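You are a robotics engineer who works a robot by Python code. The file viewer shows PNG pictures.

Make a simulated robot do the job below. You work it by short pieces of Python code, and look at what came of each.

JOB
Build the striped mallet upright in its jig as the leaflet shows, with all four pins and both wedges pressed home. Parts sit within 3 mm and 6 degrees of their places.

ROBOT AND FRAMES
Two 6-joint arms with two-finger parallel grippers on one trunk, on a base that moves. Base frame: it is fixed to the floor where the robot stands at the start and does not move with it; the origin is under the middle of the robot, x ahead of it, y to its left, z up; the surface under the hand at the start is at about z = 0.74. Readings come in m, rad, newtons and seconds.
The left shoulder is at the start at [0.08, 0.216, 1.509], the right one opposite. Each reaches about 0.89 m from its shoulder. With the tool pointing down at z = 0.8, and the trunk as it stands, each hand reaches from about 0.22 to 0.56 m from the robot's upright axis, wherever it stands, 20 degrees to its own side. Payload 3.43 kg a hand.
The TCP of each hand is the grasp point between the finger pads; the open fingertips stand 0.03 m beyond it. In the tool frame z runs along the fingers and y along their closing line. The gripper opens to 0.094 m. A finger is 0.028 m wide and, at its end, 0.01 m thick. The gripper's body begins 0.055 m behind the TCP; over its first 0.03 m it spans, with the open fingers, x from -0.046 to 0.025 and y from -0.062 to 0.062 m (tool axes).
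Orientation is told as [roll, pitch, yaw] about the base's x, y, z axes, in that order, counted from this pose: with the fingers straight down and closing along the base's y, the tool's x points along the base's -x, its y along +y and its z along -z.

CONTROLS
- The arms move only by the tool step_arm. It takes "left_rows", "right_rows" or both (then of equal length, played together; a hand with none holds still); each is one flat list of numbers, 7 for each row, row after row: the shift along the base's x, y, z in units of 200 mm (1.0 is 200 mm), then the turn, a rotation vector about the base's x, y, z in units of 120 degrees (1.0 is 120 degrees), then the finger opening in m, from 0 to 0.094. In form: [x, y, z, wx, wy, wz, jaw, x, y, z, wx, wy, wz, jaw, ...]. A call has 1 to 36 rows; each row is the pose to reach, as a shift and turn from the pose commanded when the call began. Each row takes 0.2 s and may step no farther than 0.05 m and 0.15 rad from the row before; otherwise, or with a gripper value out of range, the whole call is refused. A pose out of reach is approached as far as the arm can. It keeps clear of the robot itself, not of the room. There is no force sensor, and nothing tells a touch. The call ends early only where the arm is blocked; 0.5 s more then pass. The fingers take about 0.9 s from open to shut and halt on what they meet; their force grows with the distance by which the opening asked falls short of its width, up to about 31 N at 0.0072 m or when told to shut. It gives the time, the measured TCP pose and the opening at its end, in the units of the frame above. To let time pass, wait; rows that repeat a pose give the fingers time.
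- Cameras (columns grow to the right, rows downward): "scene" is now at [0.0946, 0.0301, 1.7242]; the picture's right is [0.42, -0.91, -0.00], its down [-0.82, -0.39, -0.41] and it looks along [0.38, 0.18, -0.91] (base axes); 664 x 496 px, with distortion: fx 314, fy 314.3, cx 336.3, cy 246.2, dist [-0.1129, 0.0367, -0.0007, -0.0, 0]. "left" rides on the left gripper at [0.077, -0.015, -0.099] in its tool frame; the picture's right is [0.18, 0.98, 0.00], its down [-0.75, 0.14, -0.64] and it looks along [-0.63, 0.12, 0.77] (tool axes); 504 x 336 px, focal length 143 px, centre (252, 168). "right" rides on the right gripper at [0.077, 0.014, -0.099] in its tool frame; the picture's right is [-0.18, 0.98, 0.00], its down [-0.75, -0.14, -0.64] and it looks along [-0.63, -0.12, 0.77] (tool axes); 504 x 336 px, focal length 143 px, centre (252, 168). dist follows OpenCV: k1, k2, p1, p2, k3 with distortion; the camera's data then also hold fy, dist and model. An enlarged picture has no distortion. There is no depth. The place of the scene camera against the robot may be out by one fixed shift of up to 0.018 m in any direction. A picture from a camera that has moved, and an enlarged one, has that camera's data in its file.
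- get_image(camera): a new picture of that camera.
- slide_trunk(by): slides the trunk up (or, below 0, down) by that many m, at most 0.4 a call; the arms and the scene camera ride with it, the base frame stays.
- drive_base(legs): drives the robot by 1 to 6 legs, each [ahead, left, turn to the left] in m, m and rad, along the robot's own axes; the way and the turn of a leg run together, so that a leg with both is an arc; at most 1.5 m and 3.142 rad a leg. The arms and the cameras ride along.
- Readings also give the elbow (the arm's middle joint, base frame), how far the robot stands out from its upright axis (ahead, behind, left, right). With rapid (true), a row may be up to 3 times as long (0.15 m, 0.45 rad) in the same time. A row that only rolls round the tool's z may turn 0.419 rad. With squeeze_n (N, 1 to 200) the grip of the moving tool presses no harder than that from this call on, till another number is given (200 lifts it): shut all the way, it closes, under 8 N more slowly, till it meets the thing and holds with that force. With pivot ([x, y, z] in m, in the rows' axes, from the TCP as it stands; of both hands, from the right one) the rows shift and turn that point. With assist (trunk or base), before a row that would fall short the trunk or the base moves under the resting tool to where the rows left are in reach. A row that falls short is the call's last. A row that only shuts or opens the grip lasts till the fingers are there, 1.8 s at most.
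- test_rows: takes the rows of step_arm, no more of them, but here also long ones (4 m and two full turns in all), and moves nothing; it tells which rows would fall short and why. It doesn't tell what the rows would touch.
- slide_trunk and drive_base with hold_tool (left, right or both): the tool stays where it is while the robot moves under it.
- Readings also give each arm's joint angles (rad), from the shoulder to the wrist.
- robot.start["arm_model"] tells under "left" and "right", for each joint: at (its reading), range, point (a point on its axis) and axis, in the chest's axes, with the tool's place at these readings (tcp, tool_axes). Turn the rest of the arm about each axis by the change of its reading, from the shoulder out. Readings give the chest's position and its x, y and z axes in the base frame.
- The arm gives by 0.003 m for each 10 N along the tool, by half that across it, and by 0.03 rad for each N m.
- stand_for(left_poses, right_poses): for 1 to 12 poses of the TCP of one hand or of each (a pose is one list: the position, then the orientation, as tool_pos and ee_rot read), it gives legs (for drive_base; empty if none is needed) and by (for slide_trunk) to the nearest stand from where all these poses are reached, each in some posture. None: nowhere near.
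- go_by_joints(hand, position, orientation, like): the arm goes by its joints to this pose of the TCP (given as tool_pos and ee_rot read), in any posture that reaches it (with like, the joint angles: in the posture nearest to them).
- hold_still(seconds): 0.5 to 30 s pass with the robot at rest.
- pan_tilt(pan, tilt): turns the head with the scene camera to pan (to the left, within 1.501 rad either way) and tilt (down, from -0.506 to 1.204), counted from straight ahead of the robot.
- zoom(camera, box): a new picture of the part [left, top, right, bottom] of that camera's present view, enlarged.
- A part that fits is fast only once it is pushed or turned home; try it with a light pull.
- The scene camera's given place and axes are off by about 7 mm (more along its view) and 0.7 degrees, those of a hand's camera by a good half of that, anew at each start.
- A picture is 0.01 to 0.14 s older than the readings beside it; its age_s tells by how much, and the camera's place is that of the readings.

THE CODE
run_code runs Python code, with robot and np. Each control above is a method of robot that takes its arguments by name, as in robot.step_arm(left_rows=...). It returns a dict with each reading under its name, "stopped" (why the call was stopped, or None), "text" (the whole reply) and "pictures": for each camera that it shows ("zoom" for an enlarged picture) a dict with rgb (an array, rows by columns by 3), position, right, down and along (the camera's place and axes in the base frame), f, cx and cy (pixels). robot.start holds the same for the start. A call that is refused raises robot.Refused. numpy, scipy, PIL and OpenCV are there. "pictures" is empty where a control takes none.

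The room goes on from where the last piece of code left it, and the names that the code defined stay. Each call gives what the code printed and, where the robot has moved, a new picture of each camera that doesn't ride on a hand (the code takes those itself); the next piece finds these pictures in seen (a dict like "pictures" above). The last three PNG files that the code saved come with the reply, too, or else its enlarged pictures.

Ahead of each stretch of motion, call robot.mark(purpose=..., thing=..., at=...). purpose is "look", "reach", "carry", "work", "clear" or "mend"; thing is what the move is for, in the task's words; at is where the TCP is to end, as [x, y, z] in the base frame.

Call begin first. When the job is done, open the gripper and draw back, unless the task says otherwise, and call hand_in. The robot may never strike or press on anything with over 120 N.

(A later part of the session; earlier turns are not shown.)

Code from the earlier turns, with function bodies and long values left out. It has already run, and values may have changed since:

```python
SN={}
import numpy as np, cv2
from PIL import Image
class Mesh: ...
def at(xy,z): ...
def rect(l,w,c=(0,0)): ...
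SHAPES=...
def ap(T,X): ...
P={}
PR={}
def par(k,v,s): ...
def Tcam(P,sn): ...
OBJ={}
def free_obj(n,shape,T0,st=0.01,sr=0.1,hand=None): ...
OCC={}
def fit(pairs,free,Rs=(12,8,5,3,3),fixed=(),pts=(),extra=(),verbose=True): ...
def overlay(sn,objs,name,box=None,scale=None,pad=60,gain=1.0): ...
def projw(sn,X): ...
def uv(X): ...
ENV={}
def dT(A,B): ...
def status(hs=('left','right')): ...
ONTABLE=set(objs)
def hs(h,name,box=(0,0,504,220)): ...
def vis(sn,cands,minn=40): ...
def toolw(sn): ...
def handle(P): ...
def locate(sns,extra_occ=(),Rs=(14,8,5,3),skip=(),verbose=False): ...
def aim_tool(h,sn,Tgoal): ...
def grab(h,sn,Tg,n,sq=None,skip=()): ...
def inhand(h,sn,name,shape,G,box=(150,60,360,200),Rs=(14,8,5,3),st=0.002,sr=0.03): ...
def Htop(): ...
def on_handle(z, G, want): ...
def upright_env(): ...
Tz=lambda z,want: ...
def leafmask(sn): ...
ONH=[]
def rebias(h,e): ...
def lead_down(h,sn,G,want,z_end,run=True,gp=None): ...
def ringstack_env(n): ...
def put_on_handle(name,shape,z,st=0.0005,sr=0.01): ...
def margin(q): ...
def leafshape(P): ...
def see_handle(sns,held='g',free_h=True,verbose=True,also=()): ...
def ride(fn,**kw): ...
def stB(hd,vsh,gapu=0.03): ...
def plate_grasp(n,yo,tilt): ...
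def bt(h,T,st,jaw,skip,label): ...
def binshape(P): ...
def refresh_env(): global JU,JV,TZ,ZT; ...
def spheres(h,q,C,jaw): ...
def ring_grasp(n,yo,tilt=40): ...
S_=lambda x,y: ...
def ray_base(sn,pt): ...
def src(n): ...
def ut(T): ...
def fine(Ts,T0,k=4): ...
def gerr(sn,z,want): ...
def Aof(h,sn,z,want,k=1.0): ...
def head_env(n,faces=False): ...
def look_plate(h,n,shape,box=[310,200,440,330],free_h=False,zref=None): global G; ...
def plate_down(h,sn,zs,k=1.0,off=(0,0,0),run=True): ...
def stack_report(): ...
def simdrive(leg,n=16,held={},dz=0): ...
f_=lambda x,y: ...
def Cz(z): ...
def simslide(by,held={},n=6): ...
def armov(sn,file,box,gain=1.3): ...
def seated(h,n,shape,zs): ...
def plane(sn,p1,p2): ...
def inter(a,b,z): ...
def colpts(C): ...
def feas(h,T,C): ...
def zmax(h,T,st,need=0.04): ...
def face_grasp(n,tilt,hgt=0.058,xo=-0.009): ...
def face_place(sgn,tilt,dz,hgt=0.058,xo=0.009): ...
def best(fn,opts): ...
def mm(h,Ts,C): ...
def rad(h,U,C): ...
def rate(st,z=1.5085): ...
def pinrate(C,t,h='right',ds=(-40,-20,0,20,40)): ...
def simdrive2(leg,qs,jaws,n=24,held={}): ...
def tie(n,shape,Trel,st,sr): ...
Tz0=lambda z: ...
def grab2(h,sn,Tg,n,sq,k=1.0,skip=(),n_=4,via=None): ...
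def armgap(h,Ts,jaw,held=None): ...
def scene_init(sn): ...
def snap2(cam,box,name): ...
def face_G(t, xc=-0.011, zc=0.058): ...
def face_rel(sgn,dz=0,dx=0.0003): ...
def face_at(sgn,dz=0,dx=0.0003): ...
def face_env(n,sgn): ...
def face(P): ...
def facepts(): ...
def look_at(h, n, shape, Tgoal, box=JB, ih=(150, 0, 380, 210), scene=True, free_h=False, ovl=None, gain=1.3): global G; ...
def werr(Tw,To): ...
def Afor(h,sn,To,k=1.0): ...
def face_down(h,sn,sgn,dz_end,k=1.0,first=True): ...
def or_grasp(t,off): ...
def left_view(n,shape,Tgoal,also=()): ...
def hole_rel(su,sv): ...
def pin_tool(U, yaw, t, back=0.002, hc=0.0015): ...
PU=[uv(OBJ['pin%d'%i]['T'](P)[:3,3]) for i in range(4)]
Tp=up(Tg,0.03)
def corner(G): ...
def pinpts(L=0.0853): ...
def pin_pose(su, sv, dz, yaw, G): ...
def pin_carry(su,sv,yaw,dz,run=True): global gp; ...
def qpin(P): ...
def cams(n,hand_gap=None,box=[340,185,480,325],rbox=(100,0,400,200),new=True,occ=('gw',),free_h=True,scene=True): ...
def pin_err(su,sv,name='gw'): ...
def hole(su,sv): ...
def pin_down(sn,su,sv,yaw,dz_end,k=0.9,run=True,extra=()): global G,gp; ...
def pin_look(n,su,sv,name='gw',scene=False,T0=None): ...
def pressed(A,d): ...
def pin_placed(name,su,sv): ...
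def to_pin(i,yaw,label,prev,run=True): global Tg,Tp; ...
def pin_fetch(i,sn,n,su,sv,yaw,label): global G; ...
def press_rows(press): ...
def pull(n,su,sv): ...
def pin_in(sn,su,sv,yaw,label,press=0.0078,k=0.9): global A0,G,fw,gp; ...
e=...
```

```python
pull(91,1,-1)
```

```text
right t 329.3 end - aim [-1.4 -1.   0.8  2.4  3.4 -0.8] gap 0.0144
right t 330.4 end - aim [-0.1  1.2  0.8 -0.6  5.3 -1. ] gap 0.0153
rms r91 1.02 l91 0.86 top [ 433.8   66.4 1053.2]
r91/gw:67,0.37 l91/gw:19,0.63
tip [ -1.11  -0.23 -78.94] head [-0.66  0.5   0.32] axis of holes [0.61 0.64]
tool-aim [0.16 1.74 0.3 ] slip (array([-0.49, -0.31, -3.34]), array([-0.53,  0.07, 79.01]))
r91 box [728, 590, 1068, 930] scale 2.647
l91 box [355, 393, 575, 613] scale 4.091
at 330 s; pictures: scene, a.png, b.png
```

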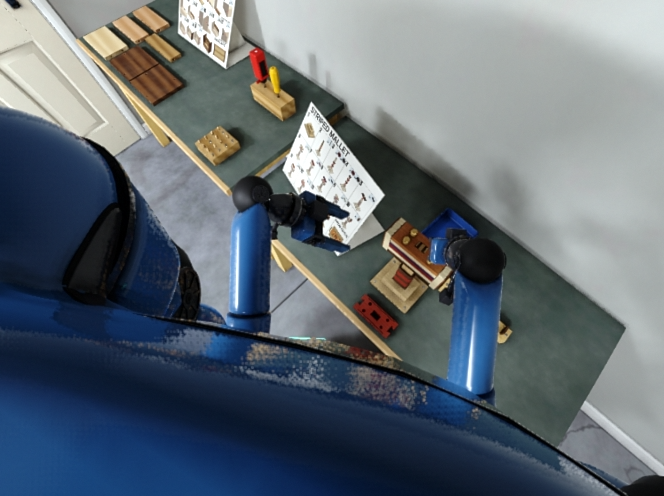

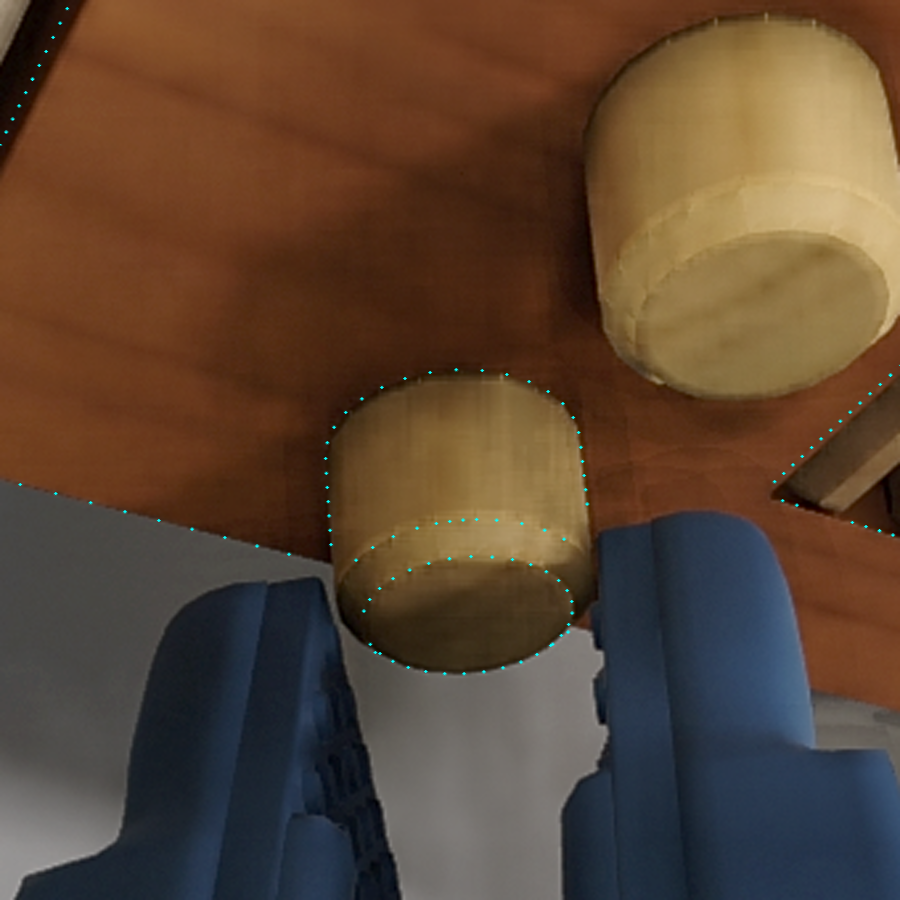

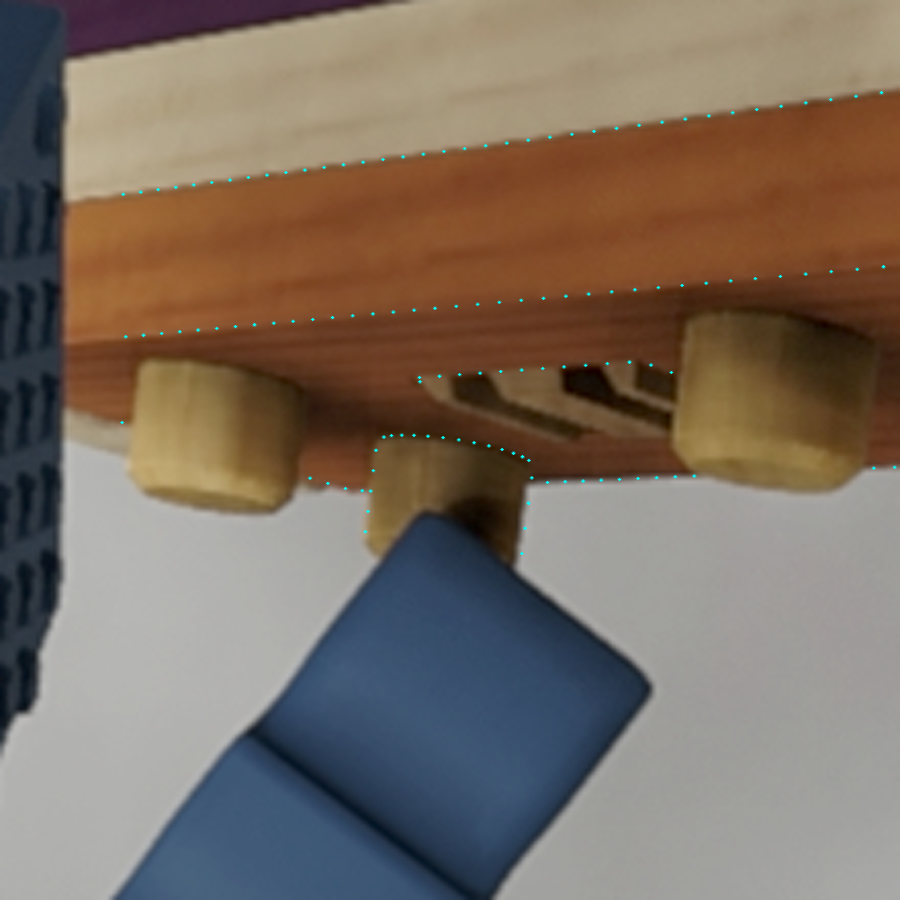

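```python
pin_placed('P4',1,-1)
print([k for k in OBJ.keys()])
print({k:round(float(v),5) for k,v in P.items() if k[0]=='w' and '.' not in k})
print(SHAPES['wedge'])
import inspect
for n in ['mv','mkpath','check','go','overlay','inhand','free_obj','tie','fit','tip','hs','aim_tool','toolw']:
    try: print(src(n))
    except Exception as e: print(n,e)
print(list(ENV.keys()))
print(PU)
```

```text
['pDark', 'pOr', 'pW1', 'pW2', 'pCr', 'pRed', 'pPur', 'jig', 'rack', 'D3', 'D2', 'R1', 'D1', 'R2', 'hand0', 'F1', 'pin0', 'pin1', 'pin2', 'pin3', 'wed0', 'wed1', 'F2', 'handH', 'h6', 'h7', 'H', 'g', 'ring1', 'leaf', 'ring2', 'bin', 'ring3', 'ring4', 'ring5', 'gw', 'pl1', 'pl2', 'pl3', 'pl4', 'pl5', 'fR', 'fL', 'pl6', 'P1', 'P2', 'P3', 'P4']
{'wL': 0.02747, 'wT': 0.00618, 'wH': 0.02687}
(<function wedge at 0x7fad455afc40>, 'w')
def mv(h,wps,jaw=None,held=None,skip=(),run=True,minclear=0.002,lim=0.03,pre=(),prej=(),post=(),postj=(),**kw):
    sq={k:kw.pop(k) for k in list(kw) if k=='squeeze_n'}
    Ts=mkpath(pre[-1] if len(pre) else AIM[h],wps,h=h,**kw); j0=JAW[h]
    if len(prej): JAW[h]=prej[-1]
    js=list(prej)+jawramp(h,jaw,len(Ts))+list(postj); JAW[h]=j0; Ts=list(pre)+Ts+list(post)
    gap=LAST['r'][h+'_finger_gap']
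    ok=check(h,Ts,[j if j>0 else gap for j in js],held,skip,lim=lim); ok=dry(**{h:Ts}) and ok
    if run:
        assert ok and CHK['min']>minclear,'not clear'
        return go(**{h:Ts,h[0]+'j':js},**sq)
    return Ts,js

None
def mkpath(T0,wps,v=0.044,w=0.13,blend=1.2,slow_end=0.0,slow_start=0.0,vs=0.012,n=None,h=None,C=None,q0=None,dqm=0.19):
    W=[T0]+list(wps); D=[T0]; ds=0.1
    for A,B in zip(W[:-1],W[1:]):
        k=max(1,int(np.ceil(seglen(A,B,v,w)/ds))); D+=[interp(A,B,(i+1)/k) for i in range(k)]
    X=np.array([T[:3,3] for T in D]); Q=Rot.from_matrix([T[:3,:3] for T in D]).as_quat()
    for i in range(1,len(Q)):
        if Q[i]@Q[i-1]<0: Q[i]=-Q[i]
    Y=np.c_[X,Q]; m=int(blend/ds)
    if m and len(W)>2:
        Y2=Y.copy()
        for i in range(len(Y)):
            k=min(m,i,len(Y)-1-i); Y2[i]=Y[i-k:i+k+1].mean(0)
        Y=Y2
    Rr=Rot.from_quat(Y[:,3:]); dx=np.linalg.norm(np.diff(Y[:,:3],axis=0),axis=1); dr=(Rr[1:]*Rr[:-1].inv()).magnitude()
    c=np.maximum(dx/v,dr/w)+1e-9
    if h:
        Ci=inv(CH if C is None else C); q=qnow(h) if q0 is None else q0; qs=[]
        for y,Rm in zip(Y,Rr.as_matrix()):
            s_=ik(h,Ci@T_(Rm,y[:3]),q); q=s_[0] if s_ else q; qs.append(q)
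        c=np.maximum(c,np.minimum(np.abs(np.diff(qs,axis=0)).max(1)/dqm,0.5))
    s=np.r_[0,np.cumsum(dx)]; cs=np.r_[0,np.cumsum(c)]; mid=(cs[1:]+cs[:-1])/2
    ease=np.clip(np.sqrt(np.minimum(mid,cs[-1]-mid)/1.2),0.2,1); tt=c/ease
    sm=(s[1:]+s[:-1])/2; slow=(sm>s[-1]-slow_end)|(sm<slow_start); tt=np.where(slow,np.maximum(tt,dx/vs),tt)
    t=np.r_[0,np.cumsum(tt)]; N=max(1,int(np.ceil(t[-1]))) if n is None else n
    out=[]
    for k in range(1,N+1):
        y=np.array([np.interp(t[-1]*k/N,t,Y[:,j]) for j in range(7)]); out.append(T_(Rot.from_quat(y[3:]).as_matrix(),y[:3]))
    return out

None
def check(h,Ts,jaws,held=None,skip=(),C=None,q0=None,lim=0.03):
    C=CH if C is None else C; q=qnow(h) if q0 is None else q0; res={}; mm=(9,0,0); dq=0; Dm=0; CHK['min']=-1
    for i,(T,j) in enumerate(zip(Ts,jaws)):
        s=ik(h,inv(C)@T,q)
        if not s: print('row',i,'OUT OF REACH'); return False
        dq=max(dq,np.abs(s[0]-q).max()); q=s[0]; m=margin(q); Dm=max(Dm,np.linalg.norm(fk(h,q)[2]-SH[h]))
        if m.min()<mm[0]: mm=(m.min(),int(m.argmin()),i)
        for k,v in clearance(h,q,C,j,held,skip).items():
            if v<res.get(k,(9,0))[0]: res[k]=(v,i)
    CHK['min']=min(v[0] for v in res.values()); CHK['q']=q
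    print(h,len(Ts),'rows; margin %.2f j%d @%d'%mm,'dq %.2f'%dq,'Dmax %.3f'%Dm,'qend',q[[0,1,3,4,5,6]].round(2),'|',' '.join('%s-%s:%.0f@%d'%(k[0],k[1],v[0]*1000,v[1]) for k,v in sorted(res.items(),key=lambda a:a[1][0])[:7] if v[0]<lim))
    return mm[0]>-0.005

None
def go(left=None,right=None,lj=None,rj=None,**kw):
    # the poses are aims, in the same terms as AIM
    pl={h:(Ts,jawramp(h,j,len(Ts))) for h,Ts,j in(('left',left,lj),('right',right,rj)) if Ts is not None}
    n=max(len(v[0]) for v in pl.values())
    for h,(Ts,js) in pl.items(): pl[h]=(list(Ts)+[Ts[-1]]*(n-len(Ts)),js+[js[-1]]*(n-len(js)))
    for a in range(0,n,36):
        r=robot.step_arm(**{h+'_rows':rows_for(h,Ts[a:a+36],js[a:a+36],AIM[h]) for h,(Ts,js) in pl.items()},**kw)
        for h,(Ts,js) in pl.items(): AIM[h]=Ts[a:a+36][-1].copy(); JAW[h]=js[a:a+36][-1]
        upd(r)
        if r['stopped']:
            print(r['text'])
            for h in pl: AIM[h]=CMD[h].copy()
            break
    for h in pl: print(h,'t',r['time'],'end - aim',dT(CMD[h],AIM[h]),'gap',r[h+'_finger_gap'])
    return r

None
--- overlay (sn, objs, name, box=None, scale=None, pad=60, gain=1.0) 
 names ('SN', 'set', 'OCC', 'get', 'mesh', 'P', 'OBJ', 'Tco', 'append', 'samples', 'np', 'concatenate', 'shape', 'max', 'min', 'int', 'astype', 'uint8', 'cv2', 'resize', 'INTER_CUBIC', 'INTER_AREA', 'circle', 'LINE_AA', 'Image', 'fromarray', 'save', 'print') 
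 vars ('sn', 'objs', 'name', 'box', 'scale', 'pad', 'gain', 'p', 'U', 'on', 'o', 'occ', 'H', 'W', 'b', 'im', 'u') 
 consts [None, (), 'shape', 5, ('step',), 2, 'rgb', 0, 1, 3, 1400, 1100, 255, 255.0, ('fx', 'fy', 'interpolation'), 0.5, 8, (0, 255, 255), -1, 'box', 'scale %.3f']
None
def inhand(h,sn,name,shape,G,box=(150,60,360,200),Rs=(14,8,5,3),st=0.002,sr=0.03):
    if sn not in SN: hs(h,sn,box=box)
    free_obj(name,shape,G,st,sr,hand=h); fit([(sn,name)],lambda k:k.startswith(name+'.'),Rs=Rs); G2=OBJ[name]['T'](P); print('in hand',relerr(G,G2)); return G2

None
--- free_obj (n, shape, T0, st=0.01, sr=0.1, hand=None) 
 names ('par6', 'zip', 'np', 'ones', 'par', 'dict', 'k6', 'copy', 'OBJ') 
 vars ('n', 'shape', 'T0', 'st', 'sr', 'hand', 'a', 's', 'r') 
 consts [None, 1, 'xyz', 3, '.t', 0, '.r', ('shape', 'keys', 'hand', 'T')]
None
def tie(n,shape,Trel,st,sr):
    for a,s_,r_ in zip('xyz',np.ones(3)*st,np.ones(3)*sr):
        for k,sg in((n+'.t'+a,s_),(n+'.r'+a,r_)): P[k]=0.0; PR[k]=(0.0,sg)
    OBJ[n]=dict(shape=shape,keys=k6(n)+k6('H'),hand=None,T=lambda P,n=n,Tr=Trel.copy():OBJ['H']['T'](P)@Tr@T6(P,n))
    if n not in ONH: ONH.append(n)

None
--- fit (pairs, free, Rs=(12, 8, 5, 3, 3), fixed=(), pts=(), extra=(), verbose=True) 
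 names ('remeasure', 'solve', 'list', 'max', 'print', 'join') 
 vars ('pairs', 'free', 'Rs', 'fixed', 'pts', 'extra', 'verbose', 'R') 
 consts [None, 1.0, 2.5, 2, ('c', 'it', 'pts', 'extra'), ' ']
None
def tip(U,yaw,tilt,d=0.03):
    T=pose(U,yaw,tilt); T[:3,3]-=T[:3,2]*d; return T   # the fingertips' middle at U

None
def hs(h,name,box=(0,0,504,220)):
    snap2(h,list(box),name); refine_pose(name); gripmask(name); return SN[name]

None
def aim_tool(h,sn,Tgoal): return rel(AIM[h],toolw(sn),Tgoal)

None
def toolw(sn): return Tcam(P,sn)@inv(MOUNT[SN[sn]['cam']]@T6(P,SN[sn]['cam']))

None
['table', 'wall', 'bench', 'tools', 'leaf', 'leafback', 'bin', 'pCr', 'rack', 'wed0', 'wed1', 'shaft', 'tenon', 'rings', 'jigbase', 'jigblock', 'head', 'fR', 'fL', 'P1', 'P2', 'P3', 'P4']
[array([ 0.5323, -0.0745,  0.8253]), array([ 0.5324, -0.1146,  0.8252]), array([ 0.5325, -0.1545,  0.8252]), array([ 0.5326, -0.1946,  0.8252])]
at 330 s; pictures: none, as the robot has not moved
```

```python
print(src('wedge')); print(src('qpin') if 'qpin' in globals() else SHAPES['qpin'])
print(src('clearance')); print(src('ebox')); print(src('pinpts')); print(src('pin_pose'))
print([ (k,SN[k]['cam']) for k in list(SN.keys())[-40:]])
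for w in ('wed0','wed1'):
    T=OBJ[w]['T'](P); print(w,uv(T[:3,3]),uv(T[:3,0]),uv(T[:3,1]),uv(T[:3,2]))
print({k:round(float(v),5) for k,v in P.items() if k[0] in 'hk' and '.' not in k})
for sn in [k for k in SN if k[0]=='r' and k[1:].isdigit() and int(k[1:])>=80]:
    c=projw(sn,OBJ['wed0']['T'](P)[:3,3]).ravel(); print(sn,c.round(0),SN[sn]['rgb'].shape,uv(Tcam(P,sn)[:3,3]).round(3))
```

```text
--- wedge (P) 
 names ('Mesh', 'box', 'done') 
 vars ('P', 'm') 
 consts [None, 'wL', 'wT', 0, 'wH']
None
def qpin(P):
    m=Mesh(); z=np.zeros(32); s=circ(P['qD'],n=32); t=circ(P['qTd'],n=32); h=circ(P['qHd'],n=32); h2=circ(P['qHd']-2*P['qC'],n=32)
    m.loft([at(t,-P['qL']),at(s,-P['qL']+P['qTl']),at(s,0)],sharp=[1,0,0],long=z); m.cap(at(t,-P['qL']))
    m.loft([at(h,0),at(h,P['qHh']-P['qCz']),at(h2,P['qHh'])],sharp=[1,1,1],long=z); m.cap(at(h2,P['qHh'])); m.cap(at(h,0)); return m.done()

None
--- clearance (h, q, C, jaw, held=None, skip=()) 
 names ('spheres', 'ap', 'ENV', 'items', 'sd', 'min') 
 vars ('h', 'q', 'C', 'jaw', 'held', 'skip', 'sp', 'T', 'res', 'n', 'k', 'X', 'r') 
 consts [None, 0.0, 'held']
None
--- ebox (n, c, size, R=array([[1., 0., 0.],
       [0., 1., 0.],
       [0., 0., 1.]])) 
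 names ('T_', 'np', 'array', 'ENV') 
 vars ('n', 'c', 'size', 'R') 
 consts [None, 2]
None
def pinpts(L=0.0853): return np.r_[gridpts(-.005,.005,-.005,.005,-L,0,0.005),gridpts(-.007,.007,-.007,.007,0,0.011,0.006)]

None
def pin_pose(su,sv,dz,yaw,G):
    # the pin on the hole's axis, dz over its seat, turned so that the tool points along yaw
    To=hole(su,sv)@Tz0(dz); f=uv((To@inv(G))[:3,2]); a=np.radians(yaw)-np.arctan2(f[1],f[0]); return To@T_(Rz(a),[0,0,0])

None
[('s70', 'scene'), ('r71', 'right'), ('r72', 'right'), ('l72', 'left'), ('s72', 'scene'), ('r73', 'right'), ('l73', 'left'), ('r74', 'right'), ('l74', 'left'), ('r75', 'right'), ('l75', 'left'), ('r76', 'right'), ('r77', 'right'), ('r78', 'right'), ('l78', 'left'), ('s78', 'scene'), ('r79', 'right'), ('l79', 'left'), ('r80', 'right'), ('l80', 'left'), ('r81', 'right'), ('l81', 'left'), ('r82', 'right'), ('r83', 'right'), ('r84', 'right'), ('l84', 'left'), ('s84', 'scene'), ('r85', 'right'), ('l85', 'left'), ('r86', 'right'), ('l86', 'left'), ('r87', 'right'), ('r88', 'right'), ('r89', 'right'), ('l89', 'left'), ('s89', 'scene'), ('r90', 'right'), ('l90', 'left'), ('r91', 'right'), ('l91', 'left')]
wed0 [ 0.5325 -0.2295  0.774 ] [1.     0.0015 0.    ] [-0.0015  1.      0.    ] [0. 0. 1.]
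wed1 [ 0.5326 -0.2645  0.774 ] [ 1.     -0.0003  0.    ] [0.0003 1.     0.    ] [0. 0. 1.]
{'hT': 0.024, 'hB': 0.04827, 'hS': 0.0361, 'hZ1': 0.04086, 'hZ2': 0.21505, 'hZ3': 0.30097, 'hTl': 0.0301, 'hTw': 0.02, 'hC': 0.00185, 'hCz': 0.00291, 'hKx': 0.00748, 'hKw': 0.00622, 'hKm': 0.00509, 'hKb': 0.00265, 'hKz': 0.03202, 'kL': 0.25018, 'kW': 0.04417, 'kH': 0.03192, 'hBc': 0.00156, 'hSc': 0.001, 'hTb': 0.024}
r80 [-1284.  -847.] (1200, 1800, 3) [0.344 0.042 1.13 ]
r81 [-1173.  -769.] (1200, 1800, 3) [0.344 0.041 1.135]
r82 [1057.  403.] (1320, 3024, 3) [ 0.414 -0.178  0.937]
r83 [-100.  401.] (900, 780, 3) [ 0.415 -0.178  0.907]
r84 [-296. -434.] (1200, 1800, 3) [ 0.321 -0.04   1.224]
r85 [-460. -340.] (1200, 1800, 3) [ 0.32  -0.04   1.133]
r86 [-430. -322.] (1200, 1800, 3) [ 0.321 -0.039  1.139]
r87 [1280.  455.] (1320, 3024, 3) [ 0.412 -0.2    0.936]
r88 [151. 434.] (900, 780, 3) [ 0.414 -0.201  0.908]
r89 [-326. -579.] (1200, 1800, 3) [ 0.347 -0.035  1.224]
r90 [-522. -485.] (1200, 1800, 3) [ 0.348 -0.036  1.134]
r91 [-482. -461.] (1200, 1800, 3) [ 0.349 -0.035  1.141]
at 330 s; pictures: none, as the robot has not moved
```

```python
overlay('r87',['wed0','wed1','rack'],'a.png',box=[950,150,1650,850],scale=1.5,gain=1.4)
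im=SN['r87']['rgb']; Image.fromarray(im).resize((1512,660)).save('b.png')
z=robot.zoom(camera='scene',box=[280,95,390,260]); Image.fromarray(z['pictures']['zoom']['rgb']).save('c.png')
```

```text
r87 box [950, 150, 1650, 850] scale 1.500
at 330 s; pictures: a.png, b.png, c.png
```

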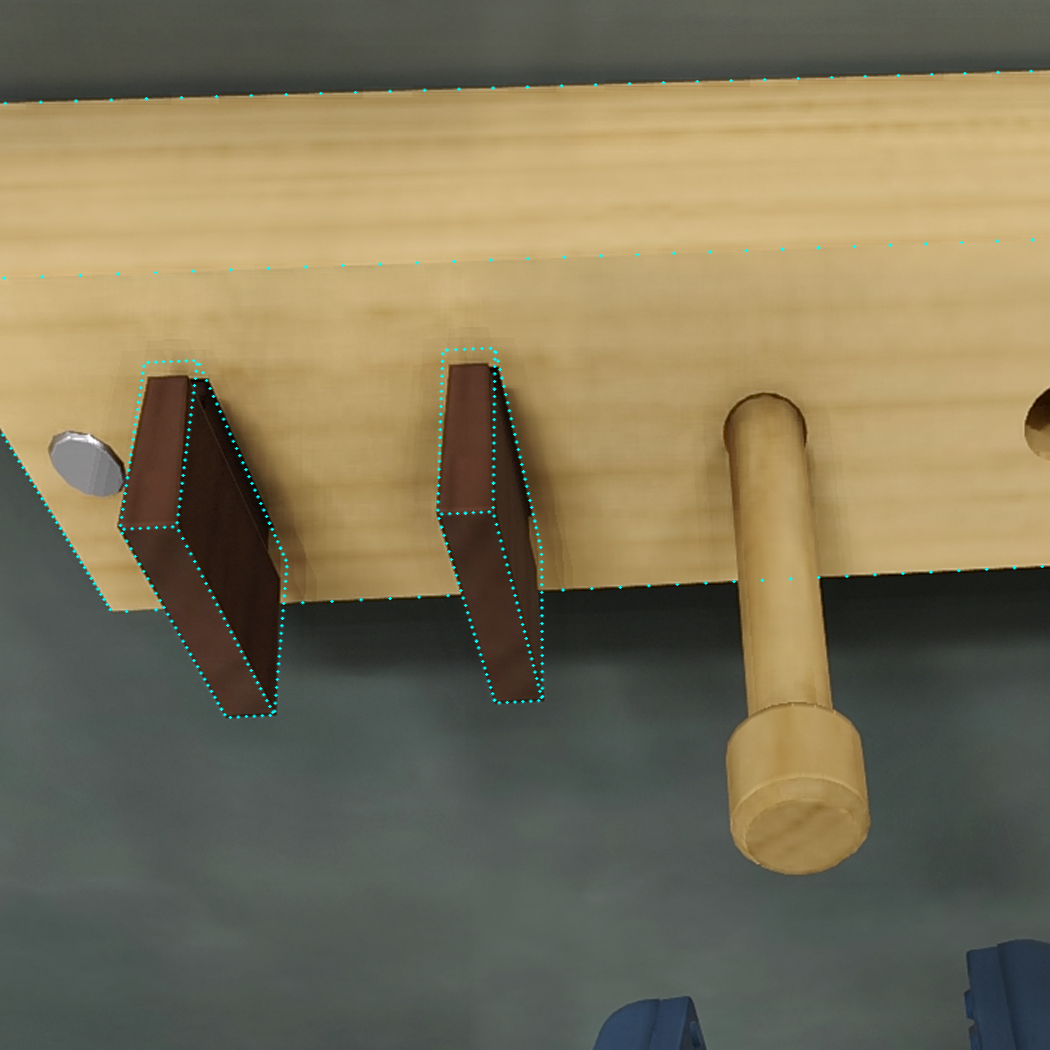

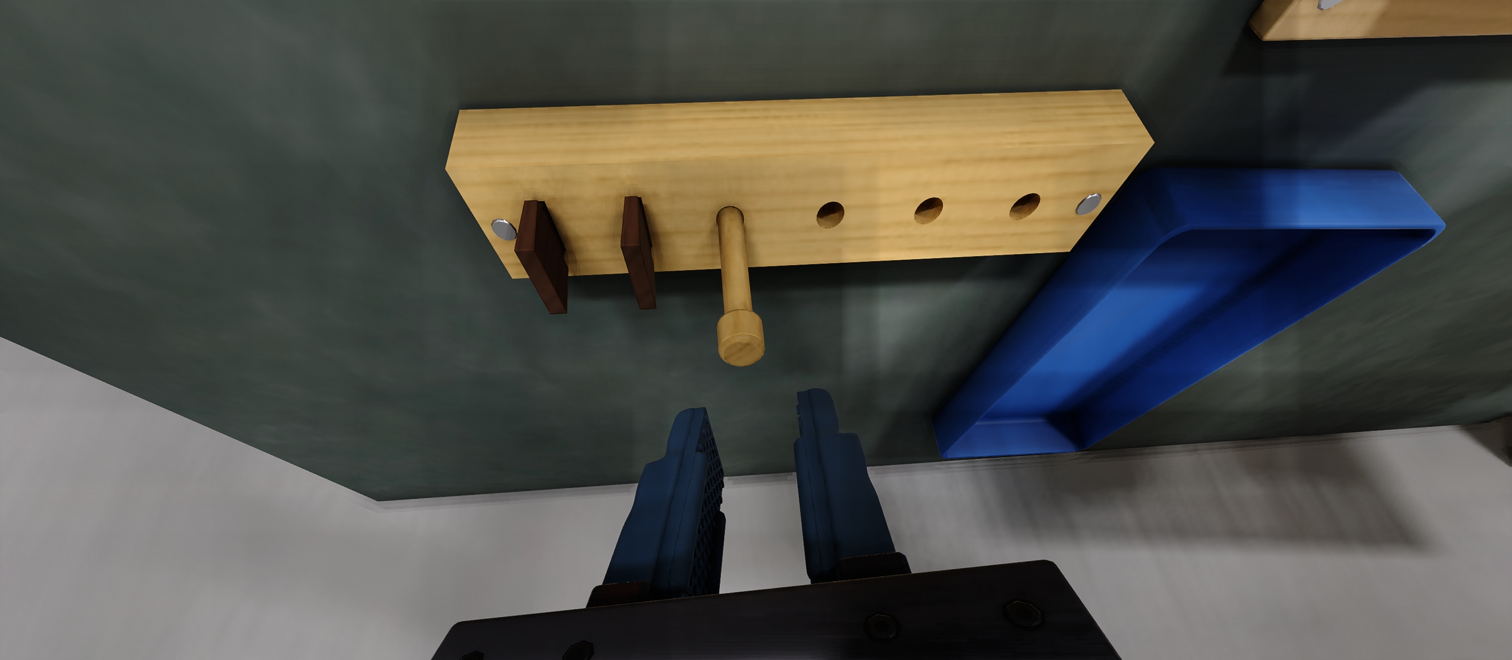

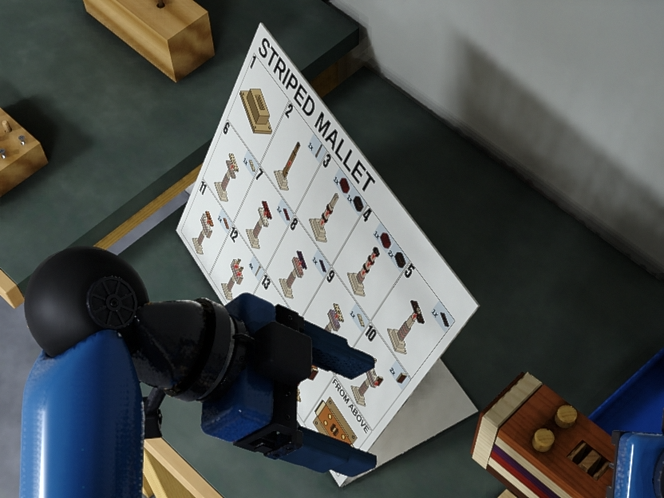

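```python
def crop(sn,box,f,scale,gain=1.0,gam=1.0):
    im=SN[sn]['rgb'][box[1]:box[3],box[0]:box[2]].astype(float)/255
    im=np.clip(im*gain,0,1)**gam
    Image.fromarray(cv2.resize((im*255).astype(np.uint8),None,fx=scale,fy=scale,interpolation=cv2.INTER_CUBIC)).save(f)
crop('r87',[1000,350,1360,660],'a.png',3.5,1.5,0.5)
crop('r82',[760,300,1160,620],'b.png',3.2,1.5,0.5)
c=projw('r91',Htop()[:3,3]).ravel().astype(int); print(c)
crop('r91',[c[0]-230,c[1]-200,c[0]+230,c[1]+200],'c.png',2.6,1.5,0.6)
```

```text
[1123  775]
at 330 s; pictures: a.png, b.png, c.png
```

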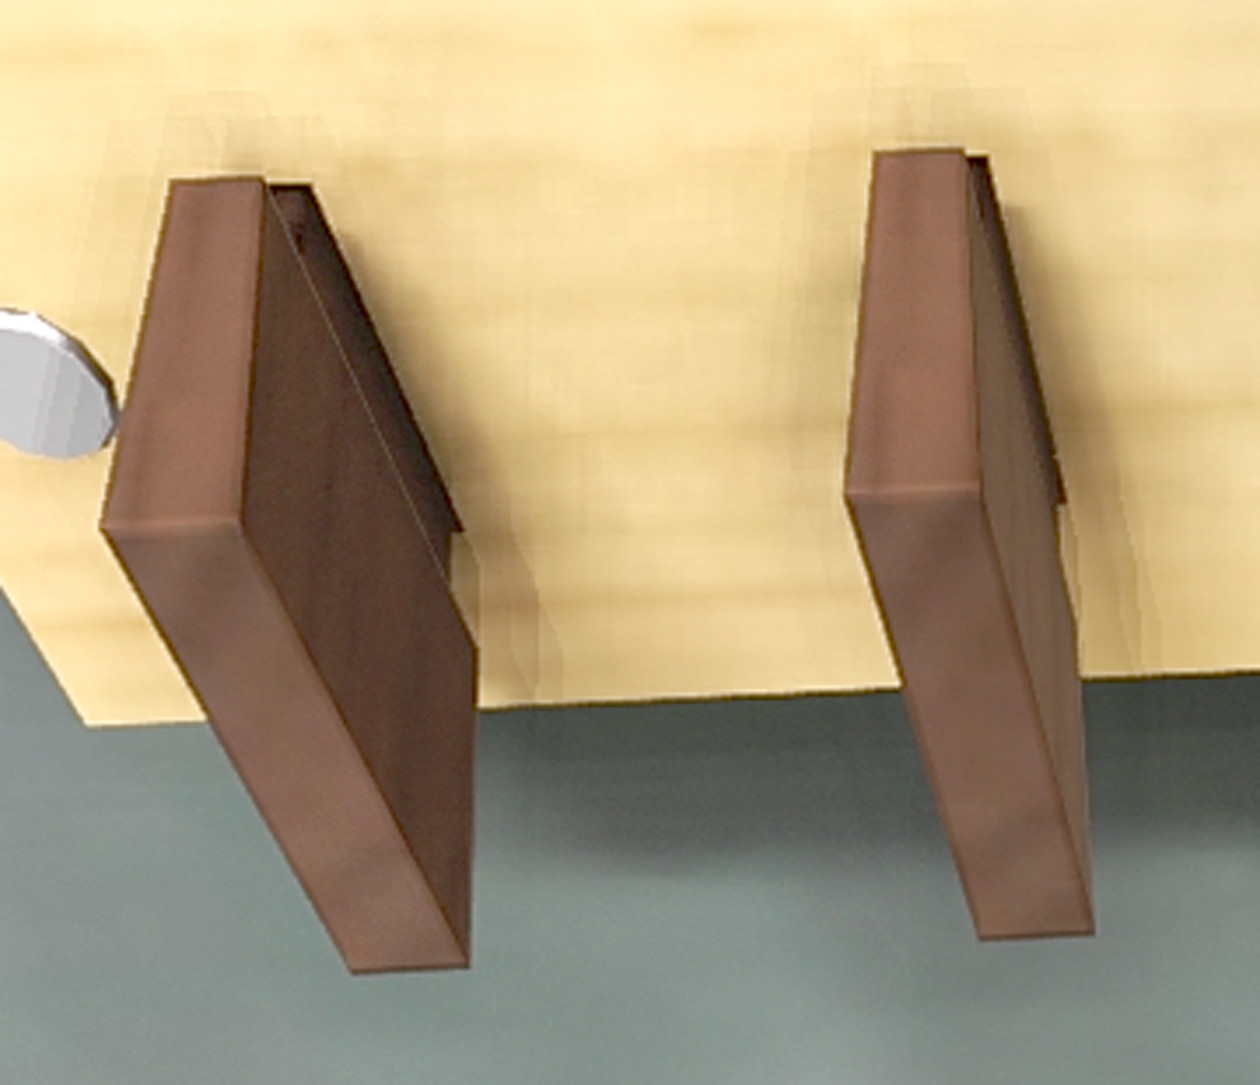

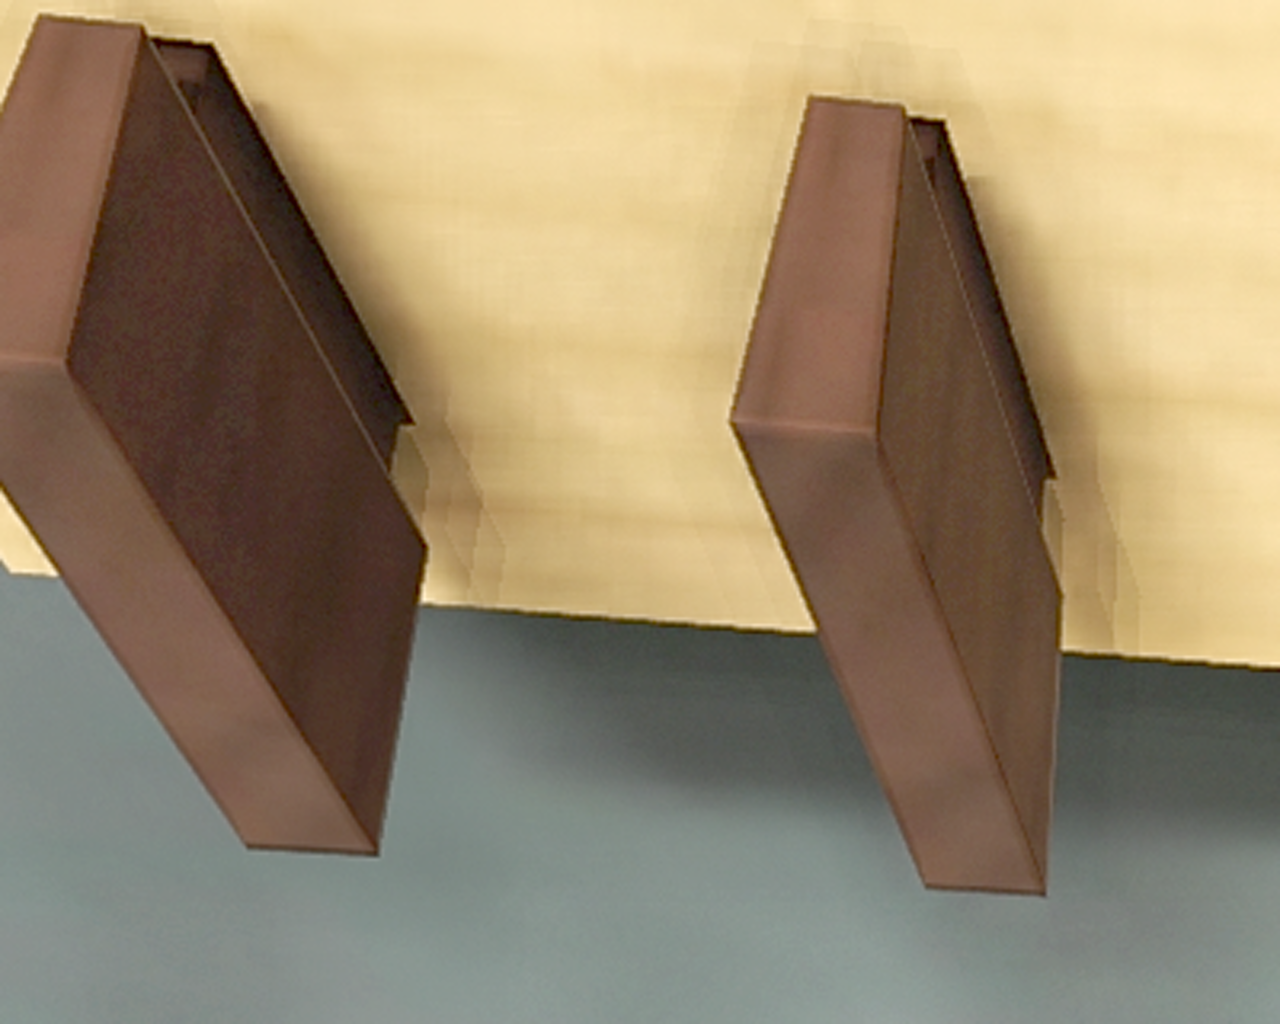

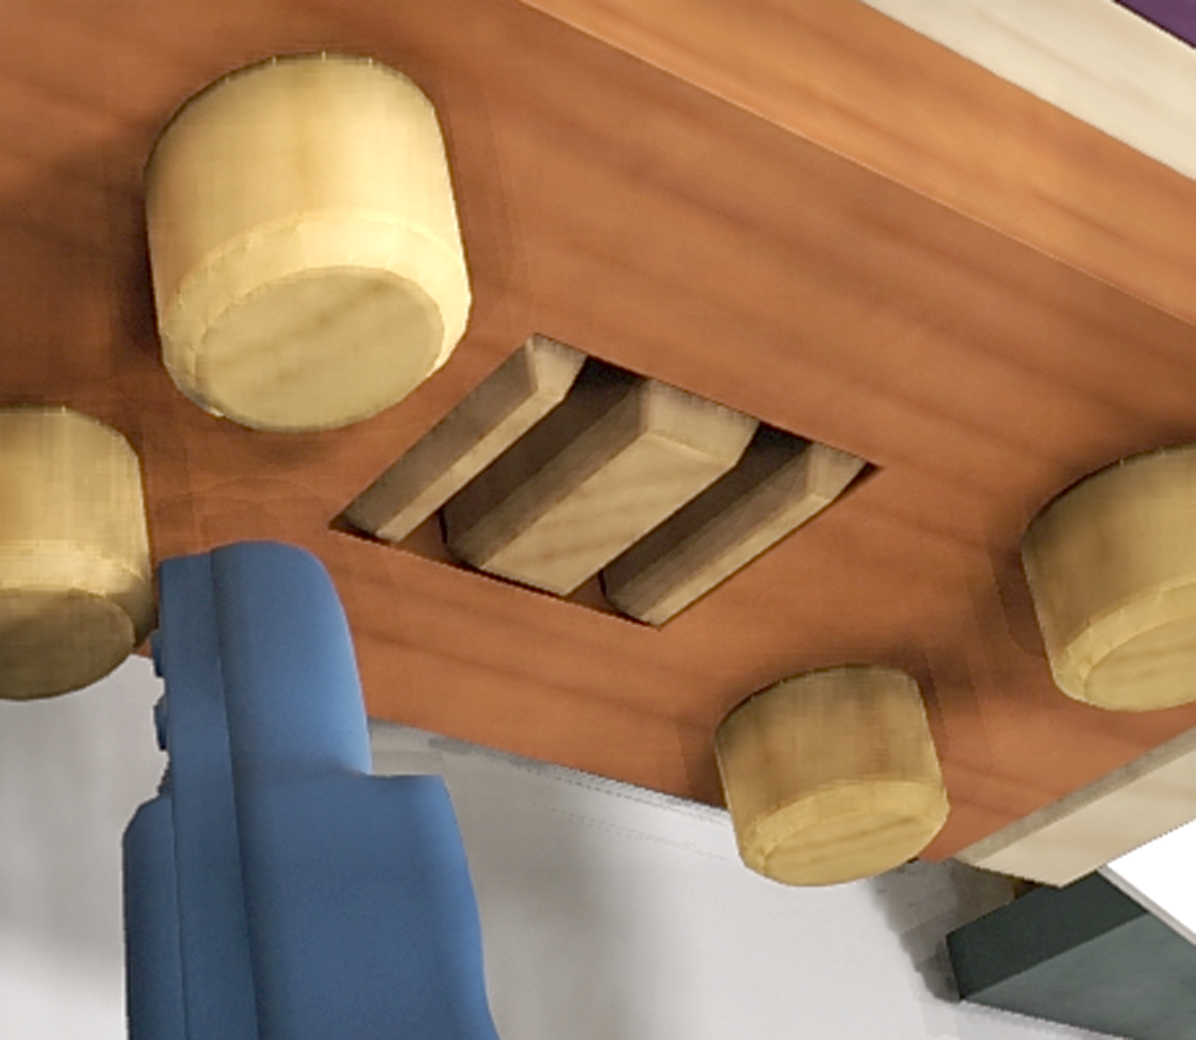

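```python
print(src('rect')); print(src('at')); 
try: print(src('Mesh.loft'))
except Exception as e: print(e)
def wedge2(P):
    m=Mesh(); hd=rect(P['wL'],P['wT']); b0=rect(P['wBw'],P['wBt']); b1=rect(P['wBv'],P['wBe'])
    m.loft([at(hd,0),at(hd,P['wHh'])]); m.cap(at(hd,0)); m.cap(at(hd,P['wHh']))
    m.loft([at(b1,-P['wBl']),at(b0,0)]); m.cap(at(b1,-P['wBl'])); return m.done()
import dis
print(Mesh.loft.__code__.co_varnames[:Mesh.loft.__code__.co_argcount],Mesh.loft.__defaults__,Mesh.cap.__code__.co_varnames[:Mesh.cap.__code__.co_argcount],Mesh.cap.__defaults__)
print(rect(0.02,0.01))
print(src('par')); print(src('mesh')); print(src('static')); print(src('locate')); print(ONTABLE)
print(OBJ['wed0']['keys'])
```

```text
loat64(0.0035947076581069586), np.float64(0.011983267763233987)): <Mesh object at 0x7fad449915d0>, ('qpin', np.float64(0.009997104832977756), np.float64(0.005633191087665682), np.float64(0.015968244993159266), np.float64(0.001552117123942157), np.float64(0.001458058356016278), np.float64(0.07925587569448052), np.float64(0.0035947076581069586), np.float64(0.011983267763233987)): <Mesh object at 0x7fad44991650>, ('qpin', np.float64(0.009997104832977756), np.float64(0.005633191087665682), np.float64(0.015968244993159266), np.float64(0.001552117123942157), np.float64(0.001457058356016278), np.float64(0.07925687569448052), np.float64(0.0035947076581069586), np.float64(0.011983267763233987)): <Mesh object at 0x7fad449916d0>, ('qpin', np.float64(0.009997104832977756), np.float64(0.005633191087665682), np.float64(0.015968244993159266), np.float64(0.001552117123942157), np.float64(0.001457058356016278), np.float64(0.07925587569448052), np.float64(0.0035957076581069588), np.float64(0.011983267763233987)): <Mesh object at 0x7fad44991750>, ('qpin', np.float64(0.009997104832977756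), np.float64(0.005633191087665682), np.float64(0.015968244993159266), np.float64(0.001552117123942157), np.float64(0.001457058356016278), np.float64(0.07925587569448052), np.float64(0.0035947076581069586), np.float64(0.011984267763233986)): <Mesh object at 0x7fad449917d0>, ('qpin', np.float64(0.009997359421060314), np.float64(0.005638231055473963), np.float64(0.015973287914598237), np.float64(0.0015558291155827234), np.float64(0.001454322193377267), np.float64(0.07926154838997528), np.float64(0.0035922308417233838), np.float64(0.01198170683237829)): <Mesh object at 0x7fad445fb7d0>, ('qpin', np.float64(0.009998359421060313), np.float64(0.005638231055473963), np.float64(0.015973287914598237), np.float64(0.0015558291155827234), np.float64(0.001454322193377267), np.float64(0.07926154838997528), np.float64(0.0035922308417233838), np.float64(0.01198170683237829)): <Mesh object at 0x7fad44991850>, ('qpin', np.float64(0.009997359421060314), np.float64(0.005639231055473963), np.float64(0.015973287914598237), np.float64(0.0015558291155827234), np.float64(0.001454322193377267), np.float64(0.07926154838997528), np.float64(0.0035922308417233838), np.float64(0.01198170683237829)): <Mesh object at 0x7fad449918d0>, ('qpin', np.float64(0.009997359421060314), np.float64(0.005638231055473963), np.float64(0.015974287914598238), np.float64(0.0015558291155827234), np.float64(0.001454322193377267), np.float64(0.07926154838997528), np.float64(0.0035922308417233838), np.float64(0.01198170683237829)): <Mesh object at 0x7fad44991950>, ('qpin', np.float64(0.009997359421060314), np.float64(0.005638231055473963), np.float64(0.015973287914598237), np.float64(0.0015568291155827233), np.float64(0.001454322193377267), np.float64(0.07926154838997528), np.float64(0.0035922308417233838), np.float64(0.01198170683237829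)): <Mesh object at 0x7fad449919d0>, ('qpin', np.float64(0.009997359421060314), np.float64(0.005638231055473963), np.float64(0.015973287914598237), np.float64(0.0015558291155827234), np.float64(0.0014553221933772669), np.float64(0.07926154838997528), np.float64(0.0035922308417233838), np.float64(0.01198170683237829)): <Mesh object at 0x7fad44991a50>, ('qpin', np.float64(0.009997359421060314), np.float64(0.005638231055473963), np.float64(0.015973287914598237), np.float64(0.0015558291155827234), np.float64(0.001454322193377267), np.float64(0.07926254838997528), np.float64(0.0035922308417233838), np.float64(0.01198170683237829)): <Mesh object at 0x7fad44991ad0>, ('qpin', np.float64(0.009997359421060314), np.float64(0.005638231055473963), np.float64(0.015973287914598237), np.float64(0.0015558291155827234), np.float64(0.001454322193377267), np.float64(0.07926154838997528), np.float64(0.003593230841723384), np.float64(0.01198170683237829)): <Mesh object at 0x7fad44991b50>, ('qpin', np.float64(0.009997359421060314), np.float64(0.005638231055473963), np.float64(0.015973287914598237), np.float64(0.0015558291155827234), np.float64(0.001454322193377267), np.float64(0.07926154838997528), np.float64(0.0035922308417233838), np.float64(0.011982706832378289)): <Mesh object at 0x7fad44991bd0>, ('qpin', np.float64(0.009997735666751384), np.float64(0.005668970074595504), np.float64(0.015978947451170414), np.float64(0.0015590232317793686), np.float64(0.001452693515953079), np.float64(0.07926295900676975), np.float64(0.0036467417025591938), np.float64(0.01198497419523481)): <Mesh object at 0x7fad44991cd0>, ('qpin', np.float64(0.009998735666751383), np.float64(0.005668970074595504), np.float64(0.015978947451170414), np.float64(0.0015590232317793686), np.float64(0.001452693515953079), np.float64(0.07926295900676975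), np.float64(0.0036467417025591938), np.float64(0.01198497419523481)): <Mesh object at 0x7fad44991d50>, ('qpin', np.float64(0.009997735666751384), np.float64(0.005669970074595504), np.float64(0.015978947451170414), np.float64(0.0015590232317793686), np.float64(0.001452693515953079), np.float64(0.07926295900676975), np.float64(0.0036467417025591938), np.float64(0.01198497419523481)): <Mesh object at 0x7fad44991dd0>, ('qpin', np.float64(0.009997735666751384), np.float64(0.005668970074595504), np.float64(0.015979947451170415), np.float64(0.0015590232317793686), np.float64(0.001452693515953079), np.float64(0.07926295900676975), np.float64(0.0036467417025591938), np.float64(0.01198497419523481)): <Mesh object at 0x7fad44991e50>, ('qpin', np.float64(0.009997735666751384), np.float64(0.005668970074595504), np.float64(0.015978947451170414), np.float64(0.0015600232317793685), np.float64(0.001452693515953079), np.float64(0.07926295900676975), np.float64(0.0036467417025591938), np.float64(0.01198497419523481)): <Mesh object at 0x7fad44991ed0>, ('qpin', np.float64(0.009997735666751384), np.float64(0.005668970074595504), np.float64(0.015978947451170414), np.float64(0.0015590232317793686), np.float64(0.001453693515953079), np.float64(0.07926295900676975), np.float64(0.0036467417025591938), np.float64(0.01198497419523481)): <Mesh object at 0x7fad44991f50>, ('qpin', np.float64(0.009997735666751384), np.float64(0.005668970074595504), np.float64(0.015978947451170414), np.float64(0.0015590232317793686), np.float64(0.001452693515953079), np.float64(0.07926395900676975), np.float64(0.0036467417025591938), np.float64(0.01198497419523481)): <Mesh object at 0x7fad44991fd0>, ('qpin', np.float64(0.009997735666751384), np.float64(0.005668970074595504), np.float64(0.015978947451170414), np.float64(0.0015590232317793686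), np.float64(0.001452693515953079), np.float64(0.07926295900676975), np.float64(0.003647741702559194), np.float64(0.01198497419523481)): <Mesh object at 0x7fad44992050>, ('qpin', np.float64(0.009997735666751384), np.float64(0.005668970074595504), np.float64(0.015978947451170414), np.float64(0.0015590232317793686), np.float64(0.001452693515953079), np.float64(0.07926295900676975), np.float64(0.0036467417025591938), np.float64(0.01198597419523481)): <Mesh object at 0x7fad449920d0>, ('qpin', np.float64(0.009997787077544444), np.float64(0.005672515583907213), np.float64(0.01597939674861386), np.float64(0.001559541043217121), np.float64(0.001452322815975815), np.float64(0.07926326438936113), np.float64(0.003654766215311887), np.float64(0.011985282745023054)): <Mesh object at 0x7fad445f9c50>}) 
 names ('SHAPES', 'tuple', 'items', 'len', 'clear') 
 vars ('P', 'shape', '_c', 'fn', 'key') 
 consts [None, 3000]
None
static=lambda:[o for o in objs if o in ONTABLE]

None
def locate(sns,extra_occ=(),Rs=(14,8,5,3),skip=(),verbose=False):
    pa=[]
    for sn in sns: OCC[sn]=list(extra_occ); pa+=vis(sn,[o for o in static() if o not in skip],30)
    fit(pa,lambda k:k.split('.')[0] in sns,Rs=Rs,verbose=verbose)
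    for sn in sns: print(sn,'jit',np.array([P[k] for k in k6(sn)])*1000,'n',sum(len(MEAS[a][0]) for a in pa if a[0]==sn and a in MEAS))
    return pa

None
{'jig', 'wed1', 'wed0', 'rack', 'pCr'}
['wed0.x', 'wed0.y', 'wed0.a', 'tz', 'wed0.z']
at 330 s; pictures: none, as the robot has not moved
```

```python
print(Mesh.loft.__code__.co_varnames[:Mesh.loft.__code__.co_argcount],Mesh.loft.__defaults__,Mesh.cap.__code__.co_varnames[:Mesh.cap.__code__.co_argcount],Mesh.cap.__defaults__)
print(rect(0.02,0.01))
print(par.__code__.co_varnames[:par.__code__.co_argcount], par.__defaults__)
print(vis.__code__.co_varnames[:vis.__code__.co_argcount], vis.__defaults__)
print(OBJ['wed0']['shape'],[ (k,P[k],PR.get(k)) for k in OBJ['wed0']['keys']], PR.get('wH'),PR.get('wL'),PR.get('wT'))
print(sorted(k for k in P if '.' not in k))
```

```text
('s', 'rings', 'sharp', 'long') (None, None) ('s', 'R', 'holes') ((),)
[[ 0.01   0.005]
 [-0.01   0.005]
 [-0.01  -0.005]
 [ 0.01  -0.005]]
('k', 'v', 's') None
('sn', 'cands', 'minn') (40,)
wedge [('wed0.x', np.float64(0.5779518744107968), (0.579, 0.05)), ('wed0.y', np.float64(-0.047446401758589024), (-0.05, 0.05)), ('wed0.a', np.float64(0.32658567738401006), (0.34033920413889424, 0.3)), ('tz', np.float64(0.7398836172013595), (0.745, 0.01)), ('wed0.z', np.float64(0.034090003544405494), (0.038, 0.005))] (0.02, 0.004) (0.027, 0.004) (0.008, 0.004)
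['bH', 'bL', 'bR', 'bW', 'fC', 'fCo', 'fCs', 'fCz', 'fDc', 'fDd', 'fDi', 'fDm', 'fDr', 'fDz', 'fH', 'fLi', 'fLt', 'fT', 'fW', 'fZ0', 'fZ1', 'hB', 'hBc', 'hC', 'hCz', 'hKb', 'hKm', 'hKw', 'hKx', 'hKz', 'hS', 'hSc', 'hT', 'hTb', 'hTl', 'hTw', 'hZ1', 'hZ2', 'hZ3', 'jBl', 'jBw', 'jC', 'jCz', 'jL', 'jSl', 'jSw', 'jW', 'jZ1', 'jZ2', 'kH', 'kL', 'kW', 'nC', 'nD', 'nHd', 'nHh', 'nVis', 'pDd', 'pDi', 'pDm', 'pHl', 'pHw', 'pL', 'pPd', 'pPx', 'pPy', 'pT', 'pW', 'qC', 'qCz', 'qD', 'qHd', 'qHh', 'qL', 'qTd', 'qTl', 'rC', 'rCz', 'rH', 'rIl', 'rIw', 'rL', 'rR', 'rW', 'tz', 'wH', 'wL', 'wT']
at 330 s; pictures: none, as the robot has not moved
```

```python
def whead(P):
    m=Mesh(); hd=rect(P['xL'],P['xT']); m.loft([at(hd,0),at(hd,P['xH'])]); m.cap(at(hd,0)); m.cap(at(hd,P['xH'])); return m.done()
def wedge2(P):
    m=Mesh(); hd=rect(P['xL'],P['xT']); b0=rect(P['xBw'],P['xBt']); b1=rect(P['xBv'],P['xBe'])
    m.loft([at(hd,0),at(hd,P['xH'])]); m.cap(at(hd,0)); m.cap(at(hd,P['xH']))
    m.loft([at(b1,-P['xBl']),at(b0,0)]); m.cap(at(b1,-P['xBl'])); return m.done()
for k,v,s in(('xL',0.0274,0.002),('xT',0.0062,0.001),('xH',0.023,0.004),('xBw',0.019,0.002),('xBt',0.0055,0.002),('xBv',0.018,0.003),('xBe',0.0022,0.002),('xBl',0.031,0.005)): par(k,v,s)
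SHAPES['whead']=(whead,'x'); SHAPES['wedge2']=(wedge2,'x')
W0={w:OBJ[w]['T'](P).copy() for w in('wed0','wed1')}; OLDW={w:OBJ[w] for w in W0}
for w in W0:
    for k in list(P):
        if k.startswith(w+'.'): P['old_'+k]=P[k]
    free_obj(w+'b','whead',W0[w]@Tz0(0.0039),[0.002,0.002,0.003],[0.004,0.004,0.02])
for sn in('r82','r87'): OCC[sn]=['wed0b','wed1b']
fit([(sn,w+'b') for sn in('r82','r87') for w in W0],lambda k:k.split('.')[0] in('wed0b','wed1b') or k in('xL','xT','xH'),Rs=(10,6,4,3,3))
print({k:round(P[k]*1000,2) for k in P if k[0]=='x' and '.' not in k})
for w in W0:
    T=OBJ[w+'b']['T'](P); print(w,uv(T[:3,3]).round(4),uv(T[:3,0]).round(3),uv(T[:3,2]).round(3),'top',round(ap(T,[0,0,P['xH']])[2]-P['tz'],4))
overlay('r87',['wed0b','wed1b','rack'],'a.png',box=[1000,350,1360,660],scale=3,gain=1.6)
overlay('r82',['wed0b','wed1b','rack'],'b.png',box=[700,280,1160,620],scale=2.5,gain=1.6)
```

```text
r82/wed0b:122,0.46 r82/wed1b:136,0.84 r87/wed0b:105,0.82 r87/wed1b:114,0.79
{'xL': np.float64(27.89), 'xT': np.float64(6.28), 'xH': np.float64(23.62), 'xBw': 19.0, 'xBt': 5.5, 'xBv': 18.0, 'xBe': 2.2, 'xBl': 31.0}
wed0 [ 0.5319 -0.2294  0.7778] [ 1.    -0.006 -0.004] [ 0.004 -0.002  1.   ] top 0.0616
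wed1 [ 0.5323 -0.2648  0.7773] [ 1.    -0.003 -0.005] [0.005 0.015 1.   ] top 0.0611
r87 box [1000, 350, 1360, 660] scale 3.000
r82 box [700, 280, 1160, 620] scale 2.500
at 330 s; pictures: a.png, b.png
```

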